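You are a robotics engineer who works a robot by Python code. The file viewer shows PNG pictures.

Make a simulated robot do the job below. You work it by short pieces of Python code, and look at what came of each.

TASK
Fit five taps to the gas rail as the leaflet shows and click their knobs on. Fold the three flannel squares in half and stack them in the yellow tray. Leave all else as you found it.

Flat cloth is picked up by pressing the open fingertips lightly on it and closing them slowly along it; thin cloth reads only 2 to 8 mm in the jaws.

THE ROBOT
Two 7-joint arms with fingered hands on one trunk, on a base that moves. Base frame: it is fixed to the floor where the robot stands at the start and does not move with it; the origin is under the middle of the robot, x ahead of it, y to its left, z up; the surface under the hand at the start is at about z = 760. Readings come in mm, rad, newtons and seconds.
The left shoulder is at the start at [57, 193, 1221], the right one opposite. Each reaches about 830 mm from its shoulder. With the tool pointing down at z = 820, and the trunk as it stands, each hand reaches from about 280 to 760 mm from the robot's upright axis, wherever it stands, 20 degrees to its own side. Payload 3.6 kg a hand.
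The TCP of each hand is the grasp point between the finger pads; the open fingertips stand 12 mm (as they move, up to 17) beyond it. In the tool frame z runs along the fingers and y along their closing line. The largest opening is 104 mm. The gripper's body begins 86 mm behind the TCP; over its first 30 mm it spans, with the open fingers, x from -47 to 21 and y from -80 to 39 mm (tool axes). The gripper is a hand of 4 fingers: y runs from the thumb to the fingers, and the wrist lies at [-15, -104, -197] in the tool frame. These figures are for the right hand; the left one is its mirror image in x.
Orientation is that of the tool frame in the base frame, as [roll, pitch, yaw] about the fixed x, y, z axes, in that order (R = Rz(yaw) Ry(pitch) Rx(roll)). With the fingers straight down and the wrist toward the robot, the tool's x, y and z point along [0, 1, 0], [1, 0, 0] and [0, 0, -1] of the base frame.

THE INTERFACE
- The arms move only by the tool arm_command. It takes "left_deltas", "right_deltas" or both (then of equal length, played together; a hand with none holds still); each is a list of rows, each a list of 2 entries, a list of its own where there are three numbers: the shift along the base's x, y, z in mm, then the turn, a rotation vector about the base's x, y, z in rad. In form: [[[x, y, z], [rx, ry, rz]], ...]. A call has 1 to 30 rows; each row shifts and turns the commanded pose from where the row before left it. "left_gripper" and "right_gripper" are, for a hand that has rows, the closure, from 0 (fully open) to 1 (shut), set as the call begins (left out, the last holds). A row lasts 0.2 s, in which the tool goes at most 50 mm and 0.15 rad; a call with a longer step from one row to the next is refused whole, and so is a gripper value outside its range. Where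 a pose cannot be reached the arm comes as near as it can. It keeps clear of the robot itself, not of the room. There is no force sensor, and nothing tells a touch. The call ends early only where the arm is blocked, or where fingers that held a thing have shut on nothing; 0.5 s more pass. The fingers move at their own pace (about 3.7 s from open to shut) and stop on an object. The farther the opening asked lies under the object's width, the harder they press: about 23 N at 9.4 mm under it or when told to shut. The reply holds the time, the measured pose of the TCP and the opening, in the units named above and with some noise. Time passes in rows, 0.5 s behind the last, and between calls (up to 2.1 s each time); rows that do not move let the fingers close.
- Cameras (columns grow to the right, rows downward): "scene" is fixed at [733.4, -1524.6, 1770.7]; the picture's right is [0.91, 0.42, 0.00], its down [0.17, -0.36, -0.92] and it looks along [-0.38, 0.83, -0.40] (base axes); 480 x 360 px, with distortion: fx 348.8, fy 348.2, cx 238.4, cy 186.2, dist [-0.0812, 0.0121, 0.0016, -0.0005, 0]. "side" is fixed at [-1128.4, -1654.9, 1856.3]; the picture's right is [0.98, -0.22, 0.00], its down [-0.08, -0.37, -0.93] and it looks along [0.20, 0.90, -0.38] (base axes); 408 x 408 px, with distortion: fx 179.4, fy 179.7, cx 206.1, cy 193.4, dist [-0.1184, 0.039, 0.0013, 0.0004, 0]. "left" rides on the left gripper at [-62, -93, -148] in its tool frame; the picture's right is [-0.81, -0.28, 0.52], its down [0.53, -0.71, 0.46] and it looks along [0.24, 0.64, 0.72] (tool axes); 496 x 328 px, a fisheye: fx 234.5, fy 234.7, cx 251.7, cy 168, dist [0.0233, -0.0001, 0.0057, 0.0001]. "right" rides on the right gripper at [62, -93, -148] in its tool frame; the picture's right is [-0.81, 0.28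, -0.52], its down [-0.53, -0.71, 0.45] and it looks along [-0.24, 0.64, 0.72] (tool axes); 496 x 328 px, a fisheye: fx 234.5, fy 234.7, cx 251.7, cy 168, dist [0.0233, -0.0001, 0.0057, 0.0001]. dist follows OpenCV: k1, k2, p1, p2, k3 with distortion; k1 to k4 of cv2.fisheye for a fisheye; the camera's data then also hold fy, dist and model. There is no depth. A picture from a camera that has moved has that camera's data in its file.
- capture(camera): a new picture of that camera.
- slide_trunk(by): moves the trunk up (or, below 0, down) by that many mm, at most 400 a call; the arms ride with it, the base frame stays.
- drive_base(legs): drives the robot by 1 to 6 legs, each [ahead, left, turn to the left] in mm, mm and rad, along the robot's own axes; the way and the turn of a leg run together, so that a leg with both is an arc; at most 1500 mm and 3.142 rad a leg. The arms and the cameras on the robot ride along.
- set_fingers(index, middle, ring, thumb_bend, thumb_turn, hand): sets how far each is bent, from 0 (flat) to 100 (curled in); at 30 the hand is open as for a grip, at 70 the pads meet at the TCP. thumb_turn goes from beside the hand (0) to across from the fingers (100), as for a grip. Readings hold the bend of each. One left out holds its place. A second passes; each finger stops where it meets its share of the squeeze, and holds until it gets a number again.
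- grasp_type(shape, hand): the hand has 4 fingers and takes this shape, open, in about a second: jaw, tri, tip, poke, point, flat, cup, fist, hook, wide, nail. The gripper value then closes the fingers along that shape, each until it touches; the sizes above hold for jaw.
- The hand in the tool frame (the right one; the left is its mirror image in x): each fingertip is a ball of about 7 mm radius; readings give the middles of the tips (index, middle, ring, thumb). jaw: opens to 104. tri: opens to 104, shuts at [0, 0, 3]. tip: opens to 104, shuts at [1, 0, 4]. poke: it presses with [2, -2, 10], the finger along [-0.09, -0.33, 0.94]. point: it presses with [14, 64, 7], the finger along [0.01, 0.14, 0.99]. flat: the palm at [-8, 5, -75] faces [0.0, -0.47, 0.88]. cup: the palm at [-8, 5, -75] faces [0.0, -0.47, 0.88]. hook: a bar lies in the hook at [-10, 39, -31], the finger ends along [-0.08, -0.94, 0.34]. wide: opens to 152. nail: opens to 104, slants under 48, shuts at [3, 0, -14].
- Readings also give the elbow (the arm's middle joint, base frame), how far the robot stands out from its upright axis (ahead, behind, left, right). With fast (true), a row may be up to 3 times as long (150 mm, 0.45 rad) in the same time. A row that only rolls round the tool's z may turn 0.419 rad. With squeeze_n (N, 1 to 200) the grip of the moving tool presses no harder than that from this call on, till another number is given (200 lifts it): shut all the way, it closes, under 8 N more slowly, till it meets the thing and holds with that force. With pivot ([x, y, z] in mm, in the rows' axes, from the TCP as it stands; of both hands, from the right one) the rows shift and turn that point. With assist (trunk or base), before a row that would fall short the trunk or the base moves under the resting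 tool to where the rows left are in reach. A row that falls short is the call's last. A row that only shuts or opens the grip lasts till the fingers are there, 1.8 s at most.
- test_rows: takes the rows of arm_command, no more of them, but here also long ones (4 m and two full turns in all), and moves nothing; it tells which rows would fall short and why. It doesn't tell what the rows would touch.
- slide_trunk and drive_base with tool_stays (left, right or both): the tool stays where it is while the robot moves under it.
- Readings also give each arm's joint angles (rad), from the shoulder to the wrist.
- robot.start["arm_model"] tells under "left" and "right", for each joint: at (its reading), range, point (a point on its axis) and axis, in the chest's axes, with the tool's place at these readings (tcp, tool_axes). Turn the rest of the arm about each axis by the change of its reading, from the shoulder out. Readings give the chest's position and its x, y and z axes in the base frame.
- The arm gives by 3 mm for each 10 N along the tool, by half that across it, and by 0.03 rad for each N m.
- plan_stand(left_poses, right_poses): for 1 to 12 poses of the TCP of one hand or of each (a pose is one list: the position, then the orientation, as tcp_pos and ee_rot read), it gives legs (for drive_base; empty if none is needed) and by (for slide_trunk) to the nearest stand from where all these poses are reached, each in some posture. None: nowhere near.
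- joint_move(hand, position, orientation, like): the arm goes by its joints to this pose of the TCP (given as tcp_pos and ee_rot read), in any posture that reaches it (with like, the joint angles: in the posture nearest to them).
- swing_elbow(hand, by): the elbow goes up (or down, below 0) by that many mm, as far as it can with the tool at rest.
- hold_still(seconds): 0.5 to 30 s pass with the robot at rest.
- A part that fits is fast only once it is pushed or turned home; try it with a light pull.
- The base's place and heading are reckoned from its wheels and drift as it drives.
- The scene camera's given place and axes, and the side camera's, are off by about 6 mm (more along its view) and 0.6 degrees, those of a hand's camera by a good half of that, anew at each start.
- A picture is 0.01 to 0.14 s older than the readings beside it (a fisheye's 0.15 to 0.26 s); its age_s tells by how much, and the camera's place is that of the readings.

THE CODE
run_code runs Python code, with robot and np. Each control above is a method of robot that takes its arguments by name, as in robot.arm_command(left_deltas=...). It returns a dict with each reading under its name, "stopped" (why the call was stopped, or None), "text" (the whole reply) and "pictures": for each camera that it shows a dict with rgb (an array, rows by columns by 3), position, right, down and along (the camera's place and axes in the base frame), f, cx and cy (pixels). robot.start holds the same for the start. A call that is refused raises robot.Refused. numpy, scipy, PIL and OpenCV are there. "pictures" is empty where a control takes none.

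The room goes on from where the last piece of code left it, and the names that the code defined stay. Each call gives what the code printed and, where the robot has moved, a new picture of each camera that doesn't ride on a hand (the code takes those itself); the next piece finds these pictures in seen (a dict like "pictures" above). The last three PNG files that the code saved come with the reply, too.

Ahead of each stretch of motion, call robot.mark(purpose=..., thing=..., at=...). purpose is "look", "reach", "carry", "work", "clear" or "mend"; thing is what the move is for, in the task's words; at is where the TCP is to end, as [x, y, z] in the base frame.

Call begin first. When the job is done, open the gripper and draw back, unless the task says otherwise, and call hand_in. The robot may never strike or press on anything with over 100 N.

Request:
begin()

```text
The code runs in /workdir/runs/start0.
time: 0.0
left_tcp_pos: [376.8, 186.0, 908.8]
left_ee_rot: [-3.142, 0.0, 1.571]
left_grip_width: 103.7
left_shape: jaw
left_bend: [30.0, 30.0, 30.0, 30.0, 97.0]
left_fingertips: [[-6.0, 57.9, 2.8], [10.7, 58.7, 4.1], [28.7, 59.4, 0.9], [-0.2, -58.7, 2.2]]
left_joint angles: [0.356, 0.445, -0.168, 2.506, 0.223, -1.721, 0.456]
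left_elbow: [72.0, 322.0, 936.1]
right_tcp_pos: [417.5, -154.4, 1000.0]
right_ee_rot: [3.142, 0.0, 1.571]
right_grip_width: 103.7
right_shape: jaw
right_bend: [30.0, 30.0, 30.0, 30.0, 97.0]
right_fingertips: [[6.6, 58.2, 2.6], [-10.6, 58.2, 4.0], [-28.4, 59.8, 0.1], [-0.4, -59.3, 2.5]]
right_joint angles: [1.014, 0.73, -0.576, 2.454, 0.606, -1.904, 0.956]
right_elbow: [216.0, -389.0, 1035.0]
trunk travel left (down, up): [-450.0, 86.0]
robot x, y, heading: [0.9, -1.4, 0.002]
stands out: [490.0, 260.0, 390.0, 460.0]
chest position: [38.8, 0.0, 1228.7]
chest axes: [[0.9192, 0.0, -0.3939], [0.0, 1.0, 0.0], [0.3939, 0.0, 0.9192]]
at 0 s; pictures: scene, side
```

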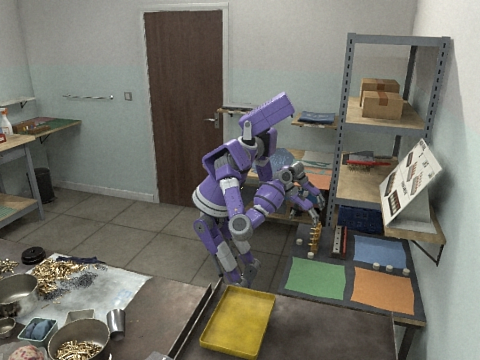

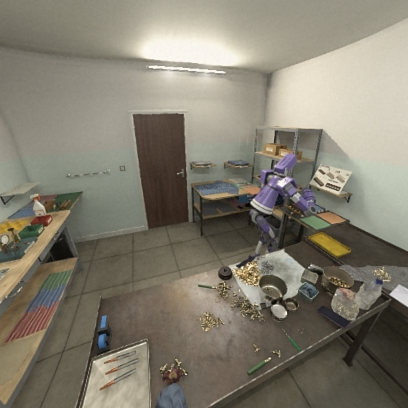

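```python
from PIL import Image
import cv2, json
print(robot.start.keys())
print({k:(v if k not in('pictures','text') else None) for k,v in robot.start.items()})
P={}
for c in ['scene','left','right','side']:
    r=robot.capture(camera=c)
    P[c]=r['pictures'][c]
    print(c,{k:v for k,v in P[c].items() if k!='rgb'})
def up(a,s): return Image.fromarray(a).resize((int(a.shape[1]*s),int(a.shape[0]*s)),Image.BICUBIC)
up(P['left']['rgb'],2.5).save('l.png');up(P['right']['rgb'],2.5).save('r.png')
up(P['scene']['rgb'][120:360,180:480],4.5).save('s.png')
```

```text
dict_keys(['stopped', 'text', 'time', 'left_tcp_pos', 'left_ee_rot', 'left_grip_width', 'left_shape', 'left_bend', 'left_fingertips', 'left_joint angles', 'left_elbow', 'right_tcp_pos', 'right_ee_rot', 'right_grip_width', 'right_shape', 'right_bend', 'right_fingertips', 'right_joint angles', 'right_elbow', 'trunk travel left (down, up)', 'robot x, y, heading', 'stands out', 'chest position', 'chest axes', 'pictures', 'arm_model'])
{'stopped': None, 'text': None, 'time': 0.0, 'left_tcp_pos': [376.8, 186.0, 908.8], 'left_ee_rot': [-3.142, 0.0, 1.571], 'left_grip_width': 103.7, 'left_shape': 'jaw', 'left_bend': [30.0, 30.0, 30.0, 30.0, 97.0], 'left_fingertips': [[-6.0, 57.9, 2.8], [10.7, 58.7, 4.1], [28.7, 59.4, 0.9], [-0.2, -58.7, 2.2]], 'left_joint angles': [0.356, 0.445, -0.168, 2.506, 0.223, -1.721, 0.456], 'left_elbow': [72.0, 322.0, 936.1], 'right_tcp_pos': [417.5, -154.4, 1000.0], 'right_ee_rot': [3.142, 0.0, 1.571], 'right_grip_width': 103.7, 'right_shape': 'jaw', 'right_bend': [30.0, 30.0, 30.0, 30.0, 97.0], 'right_fingertips': [[6.6, 58.2, 2.6], [-10.6, 58.2, 4.0], [-28.4, 59.8, 0.1], [-0.4, -59.3, 2.5]], 'right_joint angles': [1.014, 0.73, -0.576, 2.454, 0.606, -1.904, 0.956], 'right_elbow': [216.0, -389.0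, 1035.0], 'trunk travel left (down, up)': [-450.0, 86.0], 'robot x, y, heading': [0.9, -1.4, 0.002], 'stands out': [490.0, 260.0, 390.0, 460.0], 'chest position': [38.8, 0.0, 1228.7], 'chest axes': [[0.9192, 0.0, -0.3939], [0.0, 1.0, 0.0], [0.3939, 0.0, 0.9192]], 'pictures': None, 'arm_model': {'left': {'at': [0.3557, 0.44436, -0.16703, 2.50577, 0.22358, -1.72159, 0.45536], 'range': [[-1.15192, 2.96706], [-0.40143, 2.56563], [-2.56563, 2.56563], [0.03491, 2.51327], [-2.86234, 2.86234], [-2.00713, 2.00713], [-3.00197, 3.00197]], 'point': [[20.0, 124.6, 0.0], [20.0, 192.6, 0.0], [49.4, 232.9, -79.2], [145.8, 322.4, -256.0], [202.1, 286.2, -186.3], [263.0, 201.0, -20.8], [310.7, 201.0, -48.1]], 'axis': [[0.0, -1.0, 0.0], [0.9374, 0.0, 0.3482], [-0.3144, -0.43, 0.8463], [-0.0082, -0.8903, -0.4553], [-0.3107, 0.4351, -0.8451], [-0.2186, -0.898, -0.3819], [-0.8679, 0.0, 0.4968]], 'slides': [False, False, False, False, False, False, False], 'tcp': [436.7, 186.0, -160.9], 'tool_axes': [[0.0001, 1.0, 0.0002], [0.9191, -0.0002, 0.3941], [0.3941, 0.0001, -0.9191]]}, 'right': {'at': [1.01334, 0.72937, -0.57596, 2.45411, 0.60563, -1.90363, 0.95679], 'range': [[-1.15192, 2.96706], [-0.40143, 2.56563], [-2.56563, 2.56563], [0.03491, 2.51327], [-2.86234, 2.86234], [-2.00713, 2.00713], [-3.00197, 3.00197]], 'point': [[20.0, -124.6, 0.0], [20.0, -192.6, 0.0], [79.2, -255.0, -36.9], [239.3, -388.7, -107.9], [266.9, -320.6, -45.0], [264.5, -169.3, 79.3], [312.2, -169.3, 51.9]], 'axis': [[0.0, -1.0, 0.0], [-0.529, 0.0, -0.8486], [0.6327, -0.6664, -0.3945], [-0.1861, -0.6253, 0.7579], [-0.012, 0.7727, 0.6346], [0.4064, -0.5761, 0.7092], [0.8674, -0.0006, -0.4976]], 'slides': [False, False, False, False, False, False, False], 'tcp': [438.1, -154.4, -61.0], 'tool_axes': [[0.0006, 1.0, -0.0003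], [0.9194, -0.0004, 0.3933], [0.3933, -0.0005, -0.9194]]}}}
scene {'position': array([  733.4, -1524.6,  1770.7]), 'right': array([0.908 , 0.4189, 0.    ]), 'down': array([ 0.1658, -0.3594, -0.9183]), 'along': array([-0.3847,  0.8339, -0.3958]), 'f': 348.8, 'cx': 238.4, 'cy': 186.2, 'fy': 348.2, 'dist': array([-0.0812,  0.0121,  0.0016, -0.0005,  0.    ]), 'model': 'radial', 'age_s': 0.107}
left {'position': array([ 284.8,  123.1, 1056.2]), 'right': array([-0.2743, -0.8113, -0.5163]), 'down': array([-0.7126,  0.5319, -0.4573]), 'along': array([ 0.6457,  0.2426, -0.7241]), 'f': 234.5, 'cx': 251.7, 'cy': 168.0, 'fy': 234.7, 'dist': array([ 0.0233, -0.0001,  0.0057,  0.0001]), 'model': 'fisheye', 'age_s': 0.246}
right {'position': array([ 324.3,  -91.3, 1148. ]), 'right': array([ 0.2746, -0.8092,  0.5195]), 'down': array([-0.7131, -0.5337, -0.4546]), 'along': array([ 0.6451, -0.2456, -0.7236]), 'f': 234.5, 'cx': 251.7, 'cy': 168.0, 'fy': 234.7, 'dist': array([ 0.0233, -0.0001,  0.0057,  0.0001]), 'model': 'fisheye', 'age_s': 0.228}
side {'position': array([-1128.4, -1654.9,  1856.3]), 'right': array([ 0.9752, -0.2212,  0.    ]), 'down': array([-0.0836, -0.3685, -0.9259]), 'along': array([ 0.2048,  0.903 , -0.3778]), 'f': 179.4, 'cx': 206.1, 'cy': 193.4, 'fy': 179.7, 'dist': array([-0.1184,  0.039 ,  0.0013,  0.0004,  0.    ]), 'model': 'radial', 'age_s': 0.093}
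at 0 s; pictures: l.png, r.png, s.png
```

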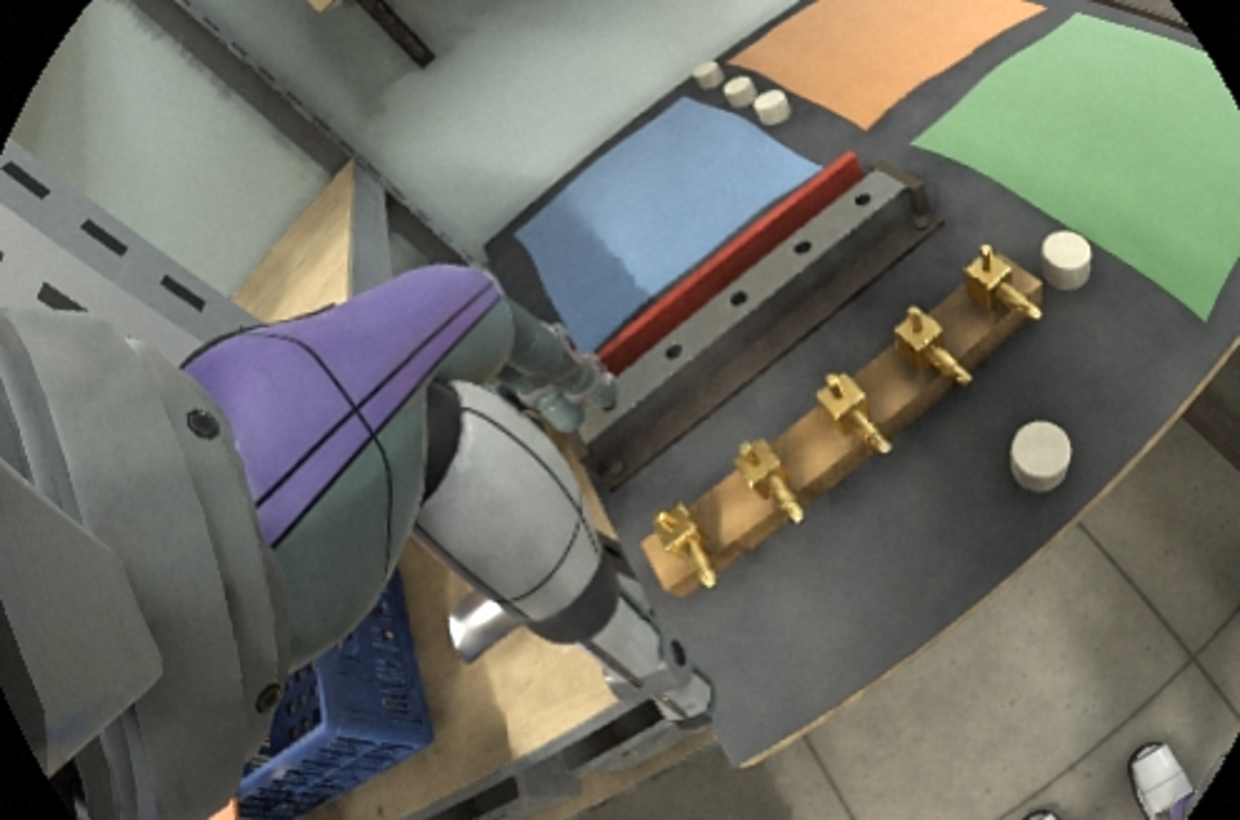

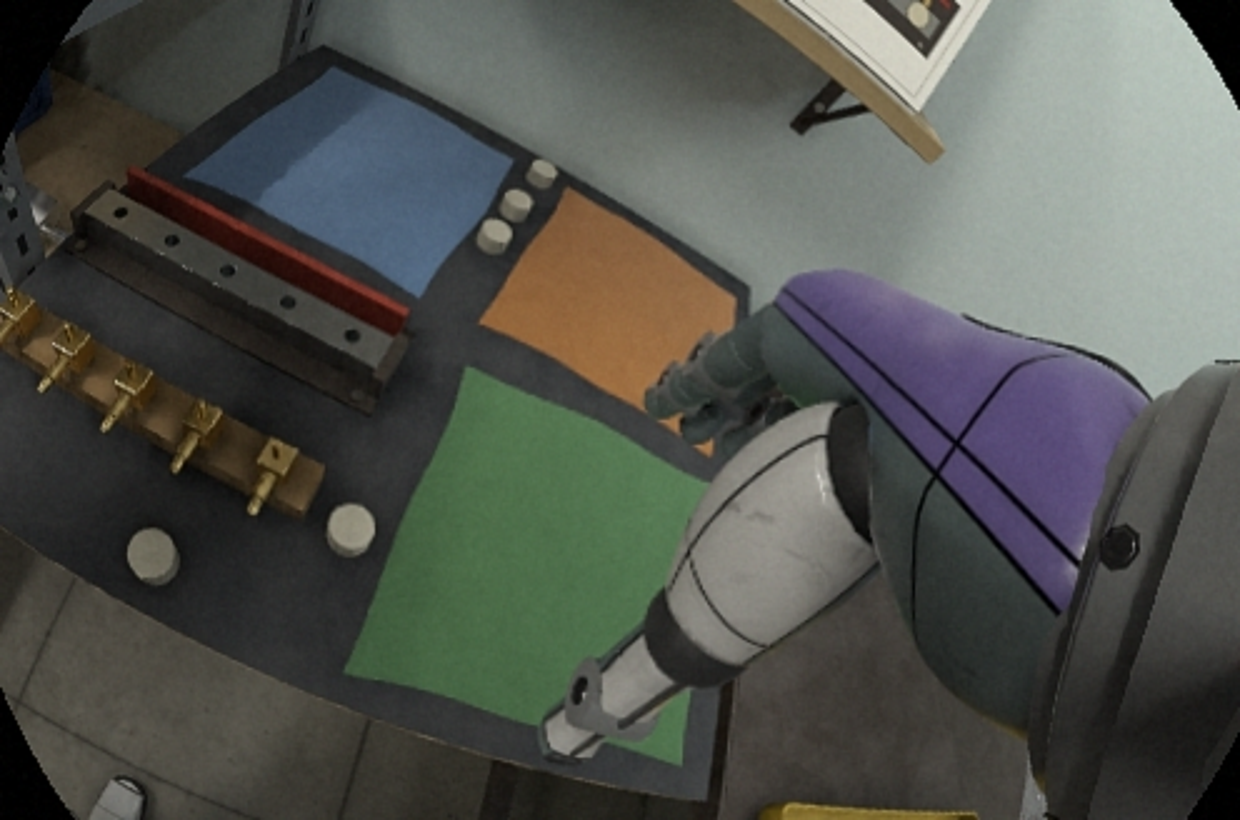

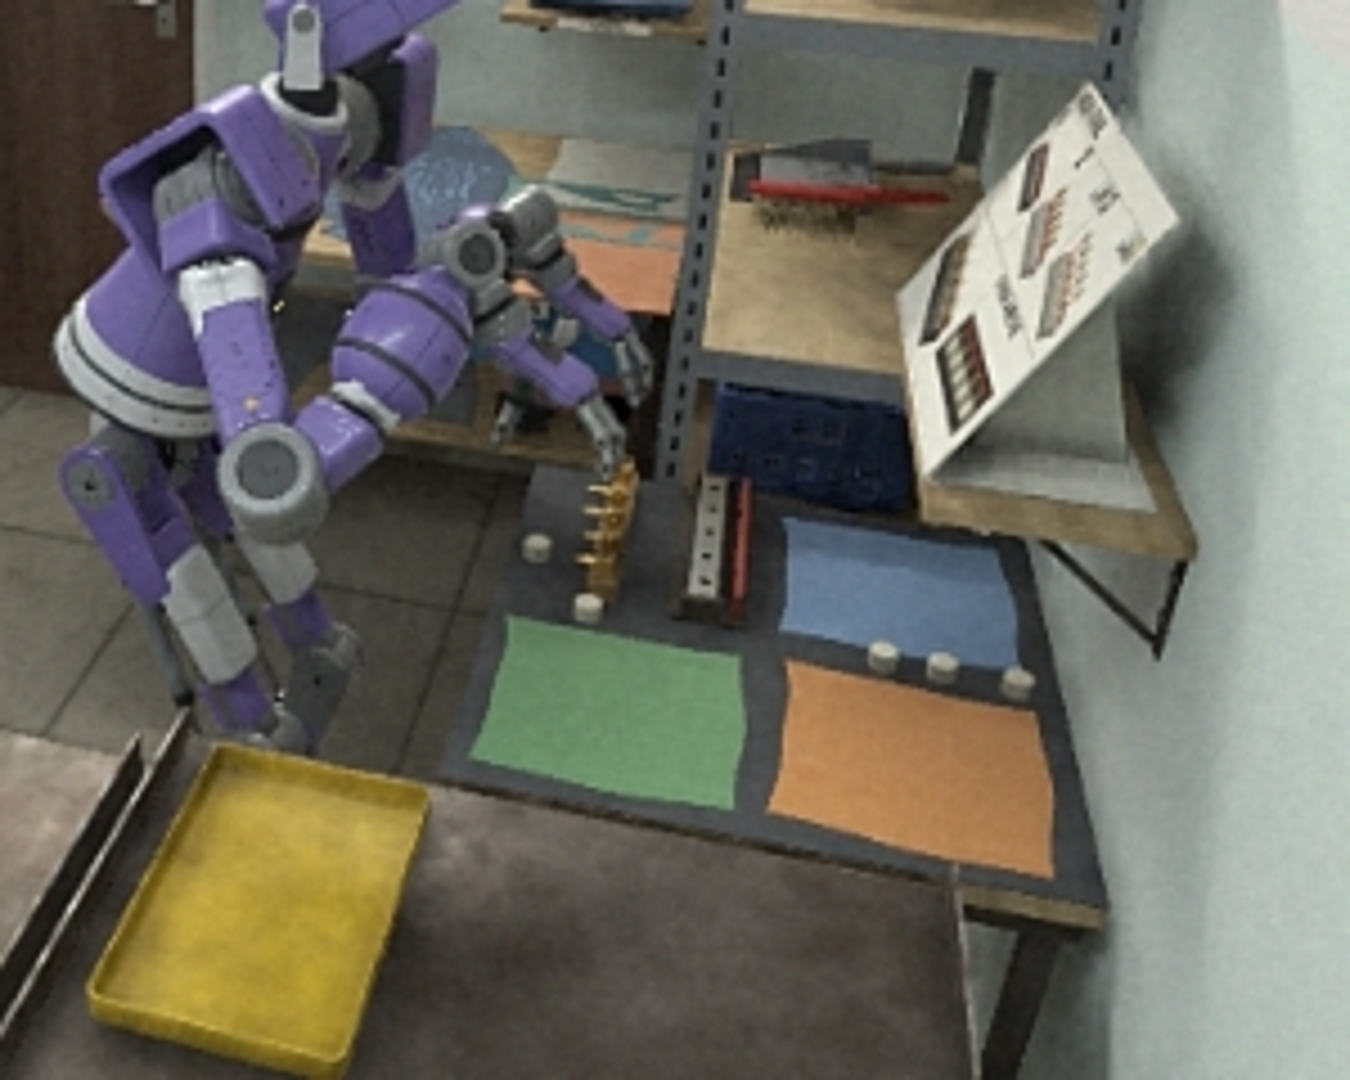

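```python
from scipy.spatial.transform import Rotation as Rot
np.set_printoptions(precision=2,suppress=True,linewidth=150)
def cap(c,n=1):
    ps=[robot.capture(camera=c)['pictures'][c] for i in range(n)]
    p=dict(ps[-1]); p['rgb']=np.clip(np.mean([q['rgb'].astype(float) for q in ps],0)+.5,0,255).astype(np.uint8)
    if n>1:
        for k in ['position','right','down','along']: p[k]=np.mean([q[k] for q in ps],0)
    return p
def Kof(p): return np.array([[p['f'],0,p['cx']],[0,p['fy'],p['cy']],[0,0,1.]])
def Rof(p):
    R=np.array([p['right'],p['down'],p['along']]); u,s,v=np.linalg.svd(R); return u@v
def proj(p,X):
    X=np.atleast_2d(np.array(X,float)); c=(X-p['position'])@Rof(p).T
    d=np.array(p['dist'])
    if p['model']=='fisheye':
        r=np.hypot(c[:,0],c[:,1]); th=np.arctan2(r,c[:,2]); t=th*(1+d[0]*th**2+d[1]*th**4+d[2]*th**6+d[3]*th**8)
        x=c[:,0]/(r+1e-9)*t;y=c[:,1]/(r+1e-9)*t
    else:
        a=c[:,0]/c[:,2];b=c[:,1]/c[:,2];r2=a*a+b*b;k=1+d[0]*r2+d[1]*r2**2+d[4]*r2**3
        x=a*k+2*d[2]*a*b+d[3]*(r2+2*a*a);y=b*k+d[2]*(r2+2*b*b)+2*d[3]*a*b
    return np.c_[x*p['f']+p['cx'],y*p['fy']+p['cy']]
def ray(p,uv):
    uv=np.array(uv,float); d=np.array(p['dist'])
    if p['model']=='fisheye':
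        x=(uv[0]-p['cx'])/p['f'];y=(uv[1]-p['cy'])/p['fy'];t=np.hypot(x,y);th=t
        for i in range(20): th=t/(1+d[0]*th**2+d[1]*th**4+d[2]*th**6+d[3]*th**8)
        v=np.array([x/(t+1e-12)*np.sin(th),y/(t+1e-12)*np.sin(th),np.cos(th)])
    else:
        q=cv2.undistortPoints(uv.reshape(1,1,2),Kof(p),d).ravel(); v=np.array([q[0],q[1],1.]); v/=np.linalg.norm(v)
    return Rof(p).T@v
def onz(p,uv,z):
    v=ray(p,uv); return p['position']+v*(z-p['position'][2])/v[2]
def tri(obs):
    A=np.zeros((3,3));b=np.zeros(3)
    for p,uv in obs:
        v=ray(p,uv);M=np.eye(3)-np.outer(v,v);A+=M;b+=M@p['position']
    X=np.linalg.solve(A,b); return X,[np.round(proj(p,X)[0]-uv,1) for p,uv in obs]
def warp(p,O,ex,ey,W,H):
    i,j=np.meshgrid(np.arange(W),np.arange(H))
    X=np.array(O)+i.reshape(-1,1)*np.array(ex)+j.reshape(-1,1)*np.array(ey)
    uv=proj(p,X).astype(np.float32).reshape(H,W,2)
    return cv2.remap(p['rgb'],uv[...,0],uv[...,1],cv2.INTER_CUBIC)
def top(p,z,x0,x1,y0,y1,s=2,grid=50):
    # picture: up=+x, left=+y
    W=int((y1-y0)*s);H=int((x1-x0)*s)
    im=warp(p,[x1,y1,z],[0,-1/s,0],[-1/s,0,0],W,H).copy()
    if grid:
        for x in np.arange(np.ceil(x0/grid)*grid,x1,grid):
            j=int(round((x1-x)*s)); cv2.line(im,(0,j),(12,j),(255,255,0),1); cv2.putText(im,str(int(x)),(14,j+4),0,.4,(255,255,0),1)
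            for y in np.arange(np.ceil(y0/grid)*grid,y1,grid):
                cv2.drawMarker(im,(int(round((y1-y)*s)),j),(0,255,255),cv2.MARKER_CROSS,5,1)
        for y in np.arange(np.ceil(y0/grid)*grid,y1,grid):
            i=int(round((y1-y)*s)); cv2.putText(im,str(int(y)),(i-12,12),0,.4,(255,255,0),1)
    return im
def save(a,n): Image.fromarray(a).save(n)
def crop(p,u0,v0,u1,v1,s,name=None,grid=10):
    a=p['rgb']; W=int((u1-u0)*s);H=int((v1-v0)*s)
    i,j=np.meshgrid(np.arange(W),np.arange(H))
    im=cv2.remap(a,(u0+i/s).astype(np.float32),(v0+j/s).astype(np.float32),cv2.INTER_CUBIC)
    if grid:
        for u in range(int(np.ceil(u0/grid)*grid),int(u1),grid):
            x=int((u-u0)*s);cv2.line(im,(x,0),(x,8),(255,255,0),1);cv2.putText(im,str(u),(x-10,20),0,.35,(255,255,0),1)
        for v in range(int(np.ceil(v0/grid)*grid),int(v1),grid):
            y=int((v-v0)*s);cv2.line(im,(0,y),(8,y),(255,255,0),1);cv2.putText(im,str(v),(10,y+4),0,.35,(255,255,0),1)
    if name: save(im,name)
    return im
S0=cap('scene',12);D0=cap('side',12);L0=cap('left',8);R0=cap('right',8)
crop(S0,370,130,450,235,10,'a.png');crop(D0,305,158,360,200,18,'b.png')
save(np.hstack([top(L0,760,230,900,-450,350,1),top(R0,760,230,900,-450,350,1)]),'c.png')
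```

```text
at 0 s; pictures: a.png, b.png, c.png
```

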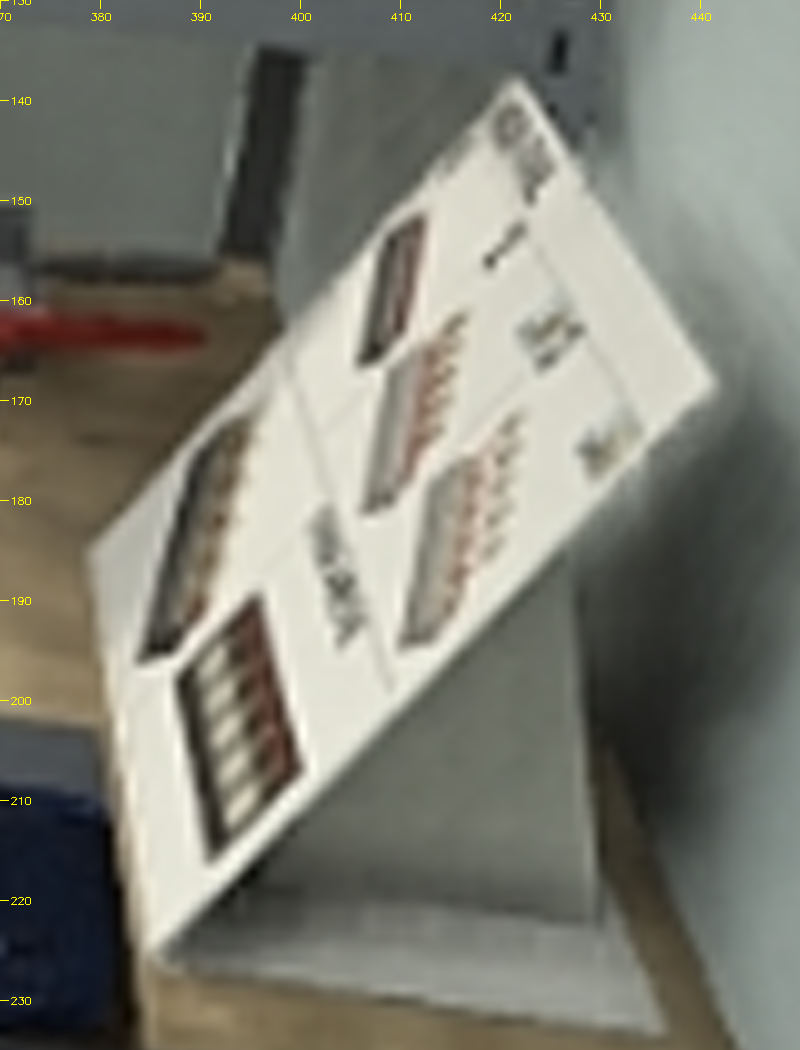

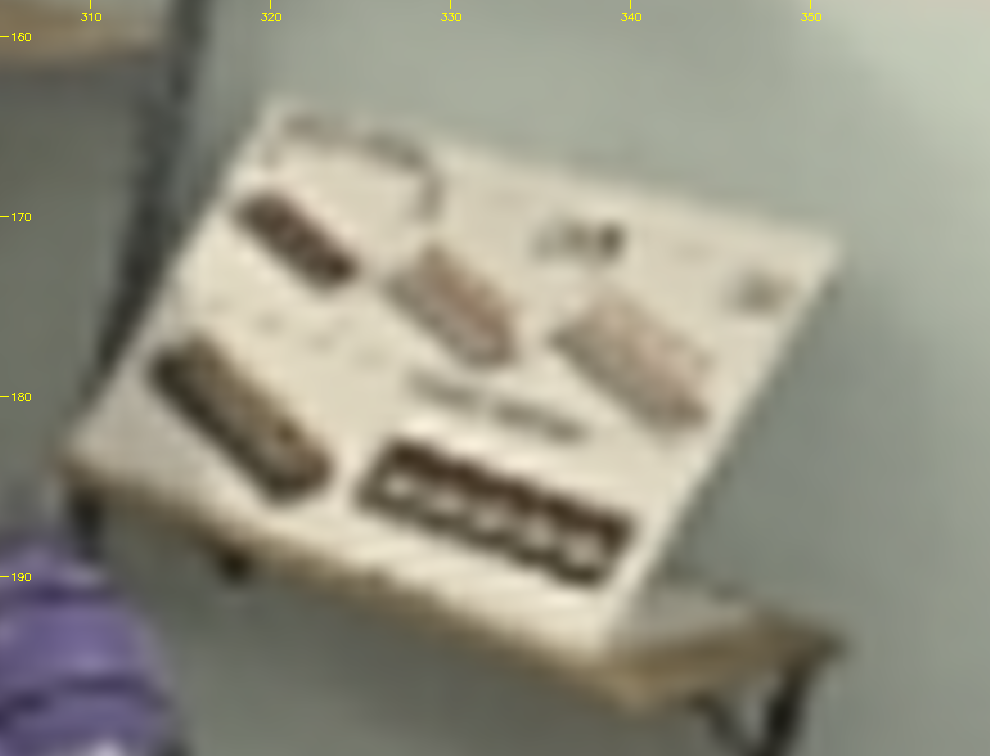

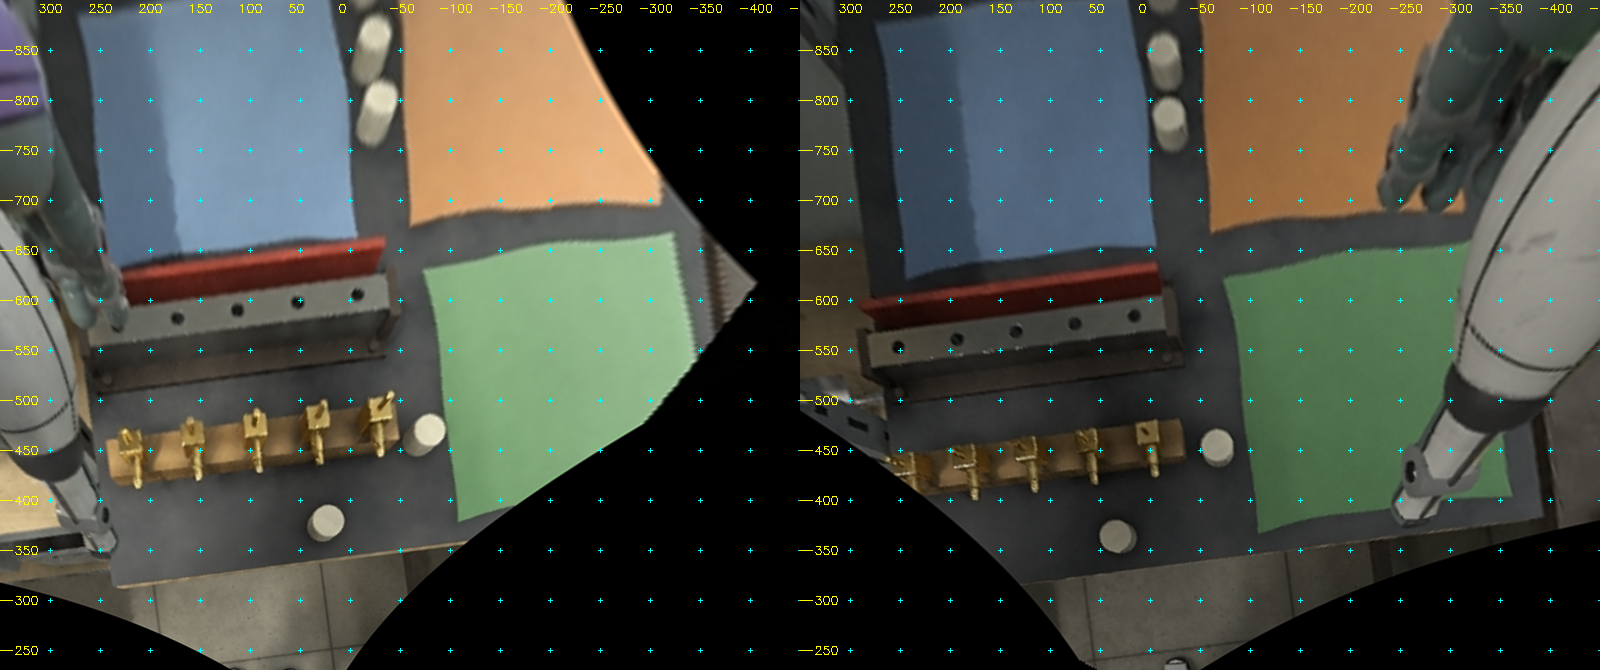

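```python
LC=[]
for a,b in [((421.5,137.5),(320.3,163.5)),((441.5,168),(351.7,171)),((378.7,185),(308.5,183.5)),((385,226),(338.7,194))]:
    r=tri([(S0,a),(D0,b)]);print(r);LC.append(r[0])
print(onz(S0,(385,226),1100), tri([(S0,(385,226)),(R0,(921/2.5,111/2.5))]))
crop(L0,230,40,440,250,5,'a.png');crop(R0,0,50,200,250,5,'b.png')
save(top(S0,760,100,1100,-1000,400,0.9,100),'c.png')
```

```text
(array([ 859.46,  215.27, 1361.35]), [array([ 0.1, -0.7]), array([-0. ,  0.2])])
(array([ 914.06, -199.46, 1363.82]), [array([ 0.4, -2.1]), array([-0. ,  0.7])])
(array([ 707.81,  194.92, 1099.9 ]), [array([-0.,  0.]), array([-0., -0.])])
(array([ 762.89, -235.21, 1109.6 ]), [array([ 0.2, -1.3]), array([0.1, 0.4])])
[ 763.1  -227.44 1100.  ] (array([ 763.43, -228.66, 1102.46]), [array([ 0.2, -0.4]), array([-0.3,  0.9])])
at 0 s; pictures: a.png, b.png, c.png
```

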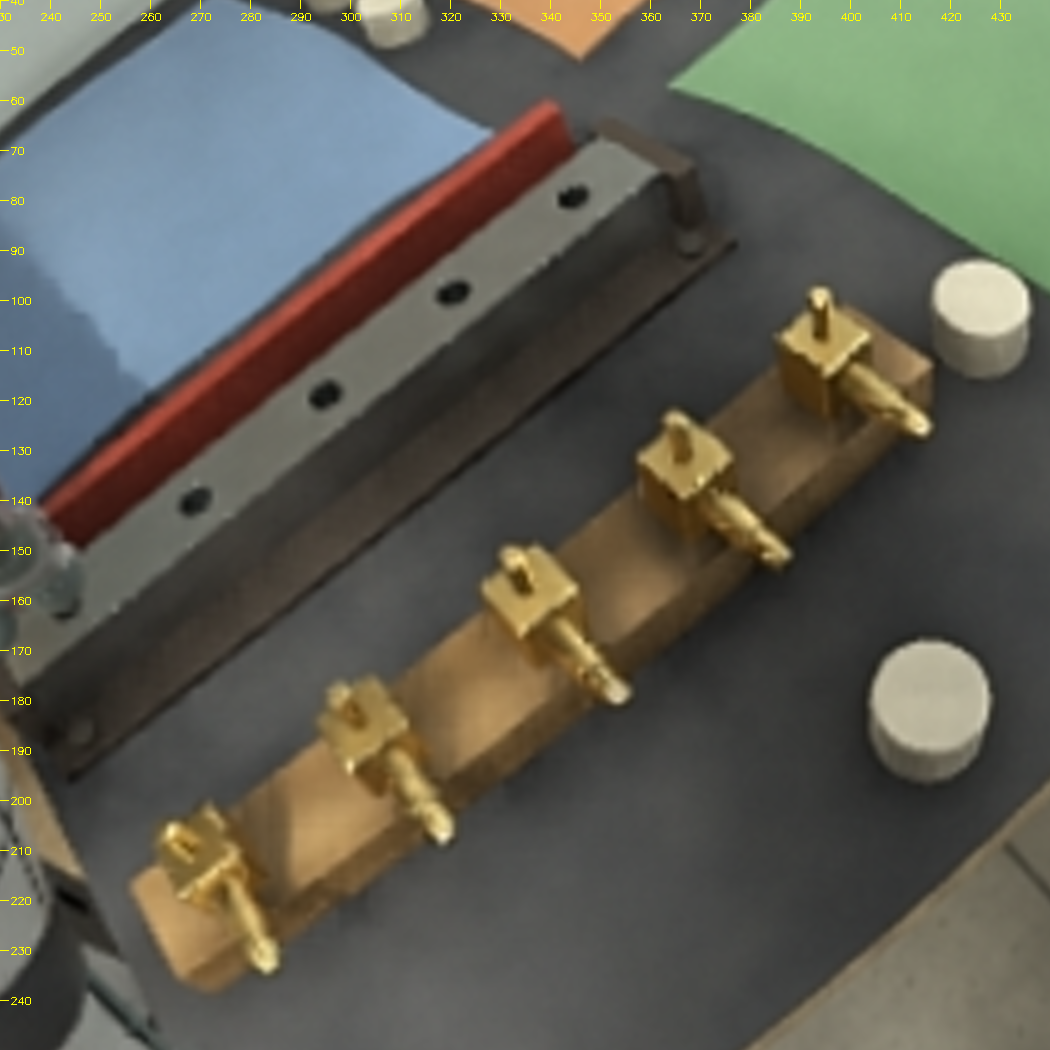

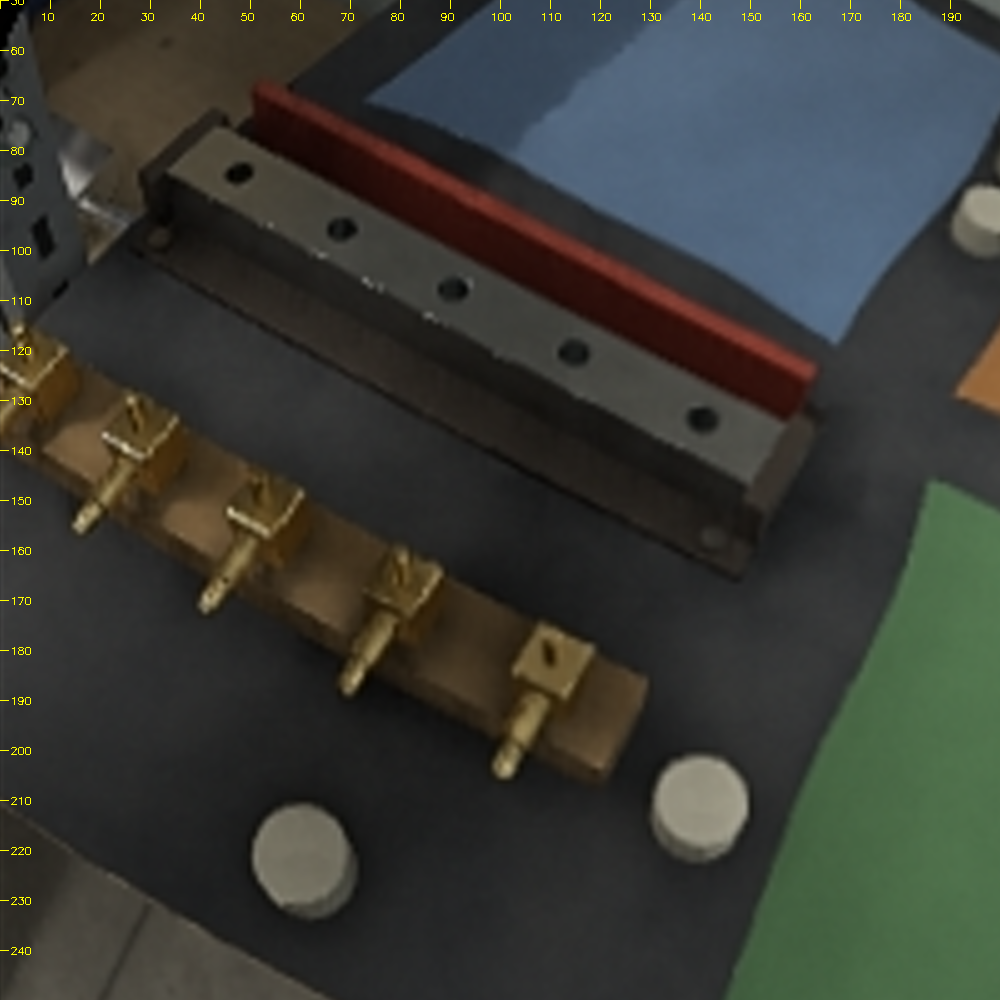

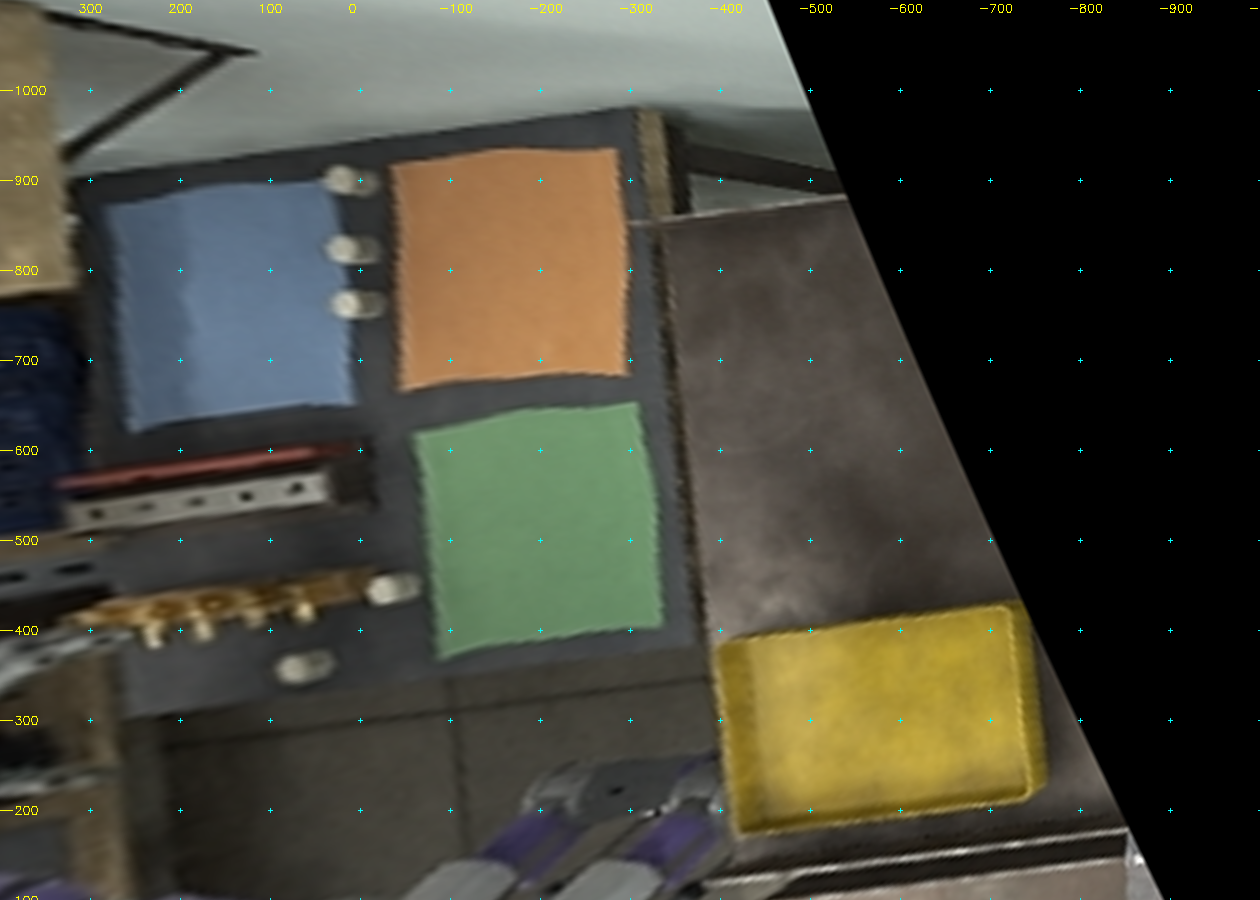

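```python
from scipy.optimize import minimize, least_squares
ST=dict(robot.start)
def upd(r):
    global ST
    for k,v in r.items():
        if k not in('pictures','text'): ST[k]=v
    return r
def pose(h): return np.array(ST[h+'_tcp_pos'],float), Rot.from_euler('xyz',ST[h+'_ee_rot']).as_matrix()
CAMT={}
for h,p in (('left',L0),('right',R0)):
    t,R=pose(h); CAMT[h]=(R.T@(p['position']-t), Rof(p)@R); print(h,CAMT[h])
def simcam(h,t,R):
    p=dict(L0 if h=='left' else R0); c,M=CAMT[h]; p['position']=t+R@c; A=M@R.T
    p['right'],p['down'],p['along']=A; return p
hp=np.array([(640,400),(700,335),(770,290),(830,268),(960,310),(1100,360),(1240,355),(1240,820),(1030,820),(1020,730),(920,650),(870,570),(720,690),(580,760),(540,740),(570,670),(645,610),(700,470),(680,440)])/2.5
m=np.ones((328,496),np.uint8);cv2.fillPoly(m,[hp.astype(np.int32)],0)
jj,ii=np.mgrid[:328,:496]; m[np.hypot(ii-251.7,jj-168)>262]=0
m=np.pad(m,300); from scipy.ndimage import distance_transform_edt as edt, map_coordinates
sd=edt(m)-edt(1-m)
LC=np.array([[860,215,1361],[914,-205,1361],[708,195,1101],[763,-228,1101.]])
LP=np.array([LC[2]+a*(LC[3]-LC[2])+b*(LC[0]-LC[2]) for a in np.linspace(0,1,7) for b in np.linspace(0,1,5)])
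t0,Rr0=pose('right')
def cost(q,D):
    t=q[:3]*100;R=Rot.from_rotvec(q[3:]).as_matrix()@Rr0;p=simcam('right',t,R);uv=proj(p,LP)
    s=map_coordinates(sd,[uv[:,1]+300,uv[:,0]+300],order=1,mode='nearest')
    d=LP.mean(0)-p['position']; n=np.cross(LC[3]-LC[2],LC[0]-LC[2]);n/=np.linalg.norm(n)
    ang=np.arccos(abs(d@n)/np.linalg.norm(d))
    return np.sum(np.minimum(s-4,0)**2)*.01+np.linalg.norm(t-t0)/400+np.linalg.norm(q[3:])*1.0+max(np.linalg.norm(d)-D,0)**2*.01+max(ang-.5,0)**2*50
for D in (330,380):
    r=minimize(cost,np.r_[5.8,-1.5,12.5,0,-.6,0],args=(D,),method='Powell');r=minimize(cost,r.x,args=(D,),method='Nelder-Mead',options=dict(maxiter=4000))
    q=r.x;t=q[:3]*100;R=Rot.from_rotvec(q[3:]).as_matrix()@Rr0;p=simcam('right',t,R)
    print(D,r.fun,t,q[3:],p['position'],proj(p,LC).ravel())
    print(robot.test_rows(right_deltas=[[list(t-t0),list(q[3:])]])['text'])
```

```text
left (array([ -62.88,  -91.95, -147.44]), array([[-0.81, -0.27,  0.52],
       [ 0.53, -0.71,  0.46],
       [ 0.24,  0.65,  0.72]]))
right (array([  63.12,  -93.25, -147.96]), array([[-0.81,  0.27, -0.52],
       [-0.53, -0.71,  0.45],
       [-0.25,  0.65,  0.72]]))
330 3.0807835683223352 [ 677.53 -154.74 1302.82] [ 0.15 -0.28 -0.13] [ 553.64  -98.59 1429.59] [ 46.84  -0.   300.3   83.67   0.21 189.85 241.   257.16]
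every row is in reach
right fingertips at the last pose, as now bent (base frame): [[734.0, -157.0, 1316.0], [734.0, -174.0, 1313.0], [731.0, -191.0, 1314.0], [622.0, -146.0, 1285.0]]
380 1.267194227722344 [ 670.73 -175.79 1349.68] [ 0.14 -0.1  -0.07] [ 567.23 -126.76 1496.16] [ 56.48   2.79 297.27  85.61  24.2  169.88 229.28 241.27]
every row is in reach
right fingertips at the last pose, as now bent (base frame): [[729.0, -174.0, 1353.0], [729.0, -191.0, 1350.0], [727.0, -208.0, 1351.0], [612.0, -171.0, 1342.0]]
at 0 s; pictures: scene, side
```

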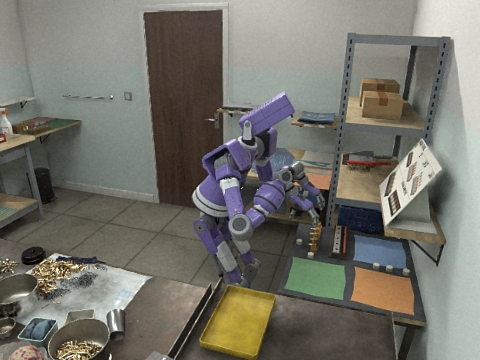

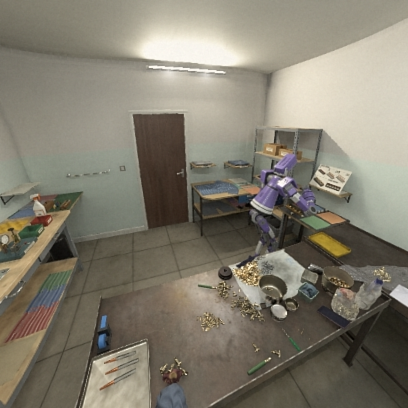

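```python
CMD={h:pose(h) for h in('left','right')}
RD=np.array([[0,1,0],[1,0,0],[0,0,-1.]])
CMD['left']=(CMD['left'][0],RD.copy());CMD['right']=(CMD['right'][0],RD.copy())
def rv(R): return Rot.from_matrix(R).as_rotvec()
def Rv(v): return Rot.from_rotvec(v).as_matrix()
def Rz(a): return Rv([0,0,np.radians(a)])
def mkrows(start,wps,step=45,astep=.14):
    # wps: list of (t,R[,step])
    t,R=start;rows=[]
    for w in wps:
        t1=np.array(w[0],float);R1=R if w[1] is None else w[1];s=w[2] if len(w)>2 else step
        d=t1-t;a=rv(R1@R.T);n=max(1,int(np.ceil(np.linalg.norm(d)/s-1e-6)),int(np.ceil(np.linalg.norm(a)/astep)))
        rows+=[[list(map(float,d/n)),list(map(float,a/n))]]*n;t,R=t1,R1
    return rows,(t,R)
def show(r,h):
    t,R=pose(h);c=CMD[h]
    print(h,'t=%.1f'%ST['time'],'stopped:',r['stopped'],'tcp',t,'err',t-c[0],'rot err',np.degrees(rv(R@c[1].T)),'grip',ST[h+'_grip_width'])
def move(h,wps,grip=None,step=45,astep=.14,quiet=False,**kw):
    rows,end=mkrows(CMD[h],wps,step,astep)
    while rows:
        part,rows=rows[:30],rows[30:]
        a={h+'_deltas':part}
        if grip is not None: a[h+'_gripper']=grip
        r=upd(robot.arm_command(**a,**kw))
        if r['stopped']: break
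    CMD[h]=end
    if not quiet or r['stopped']: show(r,h)
    if r['stopped']: print(r['text'][:600])
    return r
def test(h,wps,start=None):
    rows,end=mkrows(CMD[h],wps,1e4,3.0)
    return robot.test_rows(**{h+'_deltas':rows})['text']
t=np.array([660,-185,1300.]);R=Rv([.14,-.3,-.07])@RD
print(proj(simcam('right',t,R),LC))
robot.mark(purpose='look',thing='leaflet',at=list(t))
r=move('right',[(t,R)])
R1=cap('right',10)
crop(R1,0,0,330,280,4,'a.png',grid=0)
ex=(LC[3]-LC[2]);ey=(LC[2]-LC[0])
save(warp(R1,LC[0]-.04*ex-.04*ey,ex/1300,ey/920,1400,1000),'b.png')
```

```text
[[ 58.32  -7.08]
 [289.75  78.8 ]
 [ -0.32 165.28]
 [225.31 247.96]]
right t=2.3 stopped: None tcp [ 659.3 -185.3 1300.6] err [-0.7 -0.3  0.6] rot err [-0.08 -0.09  0.02] grip 103.7
at 2 s; pictures: scene, side, a.png, b.png
```

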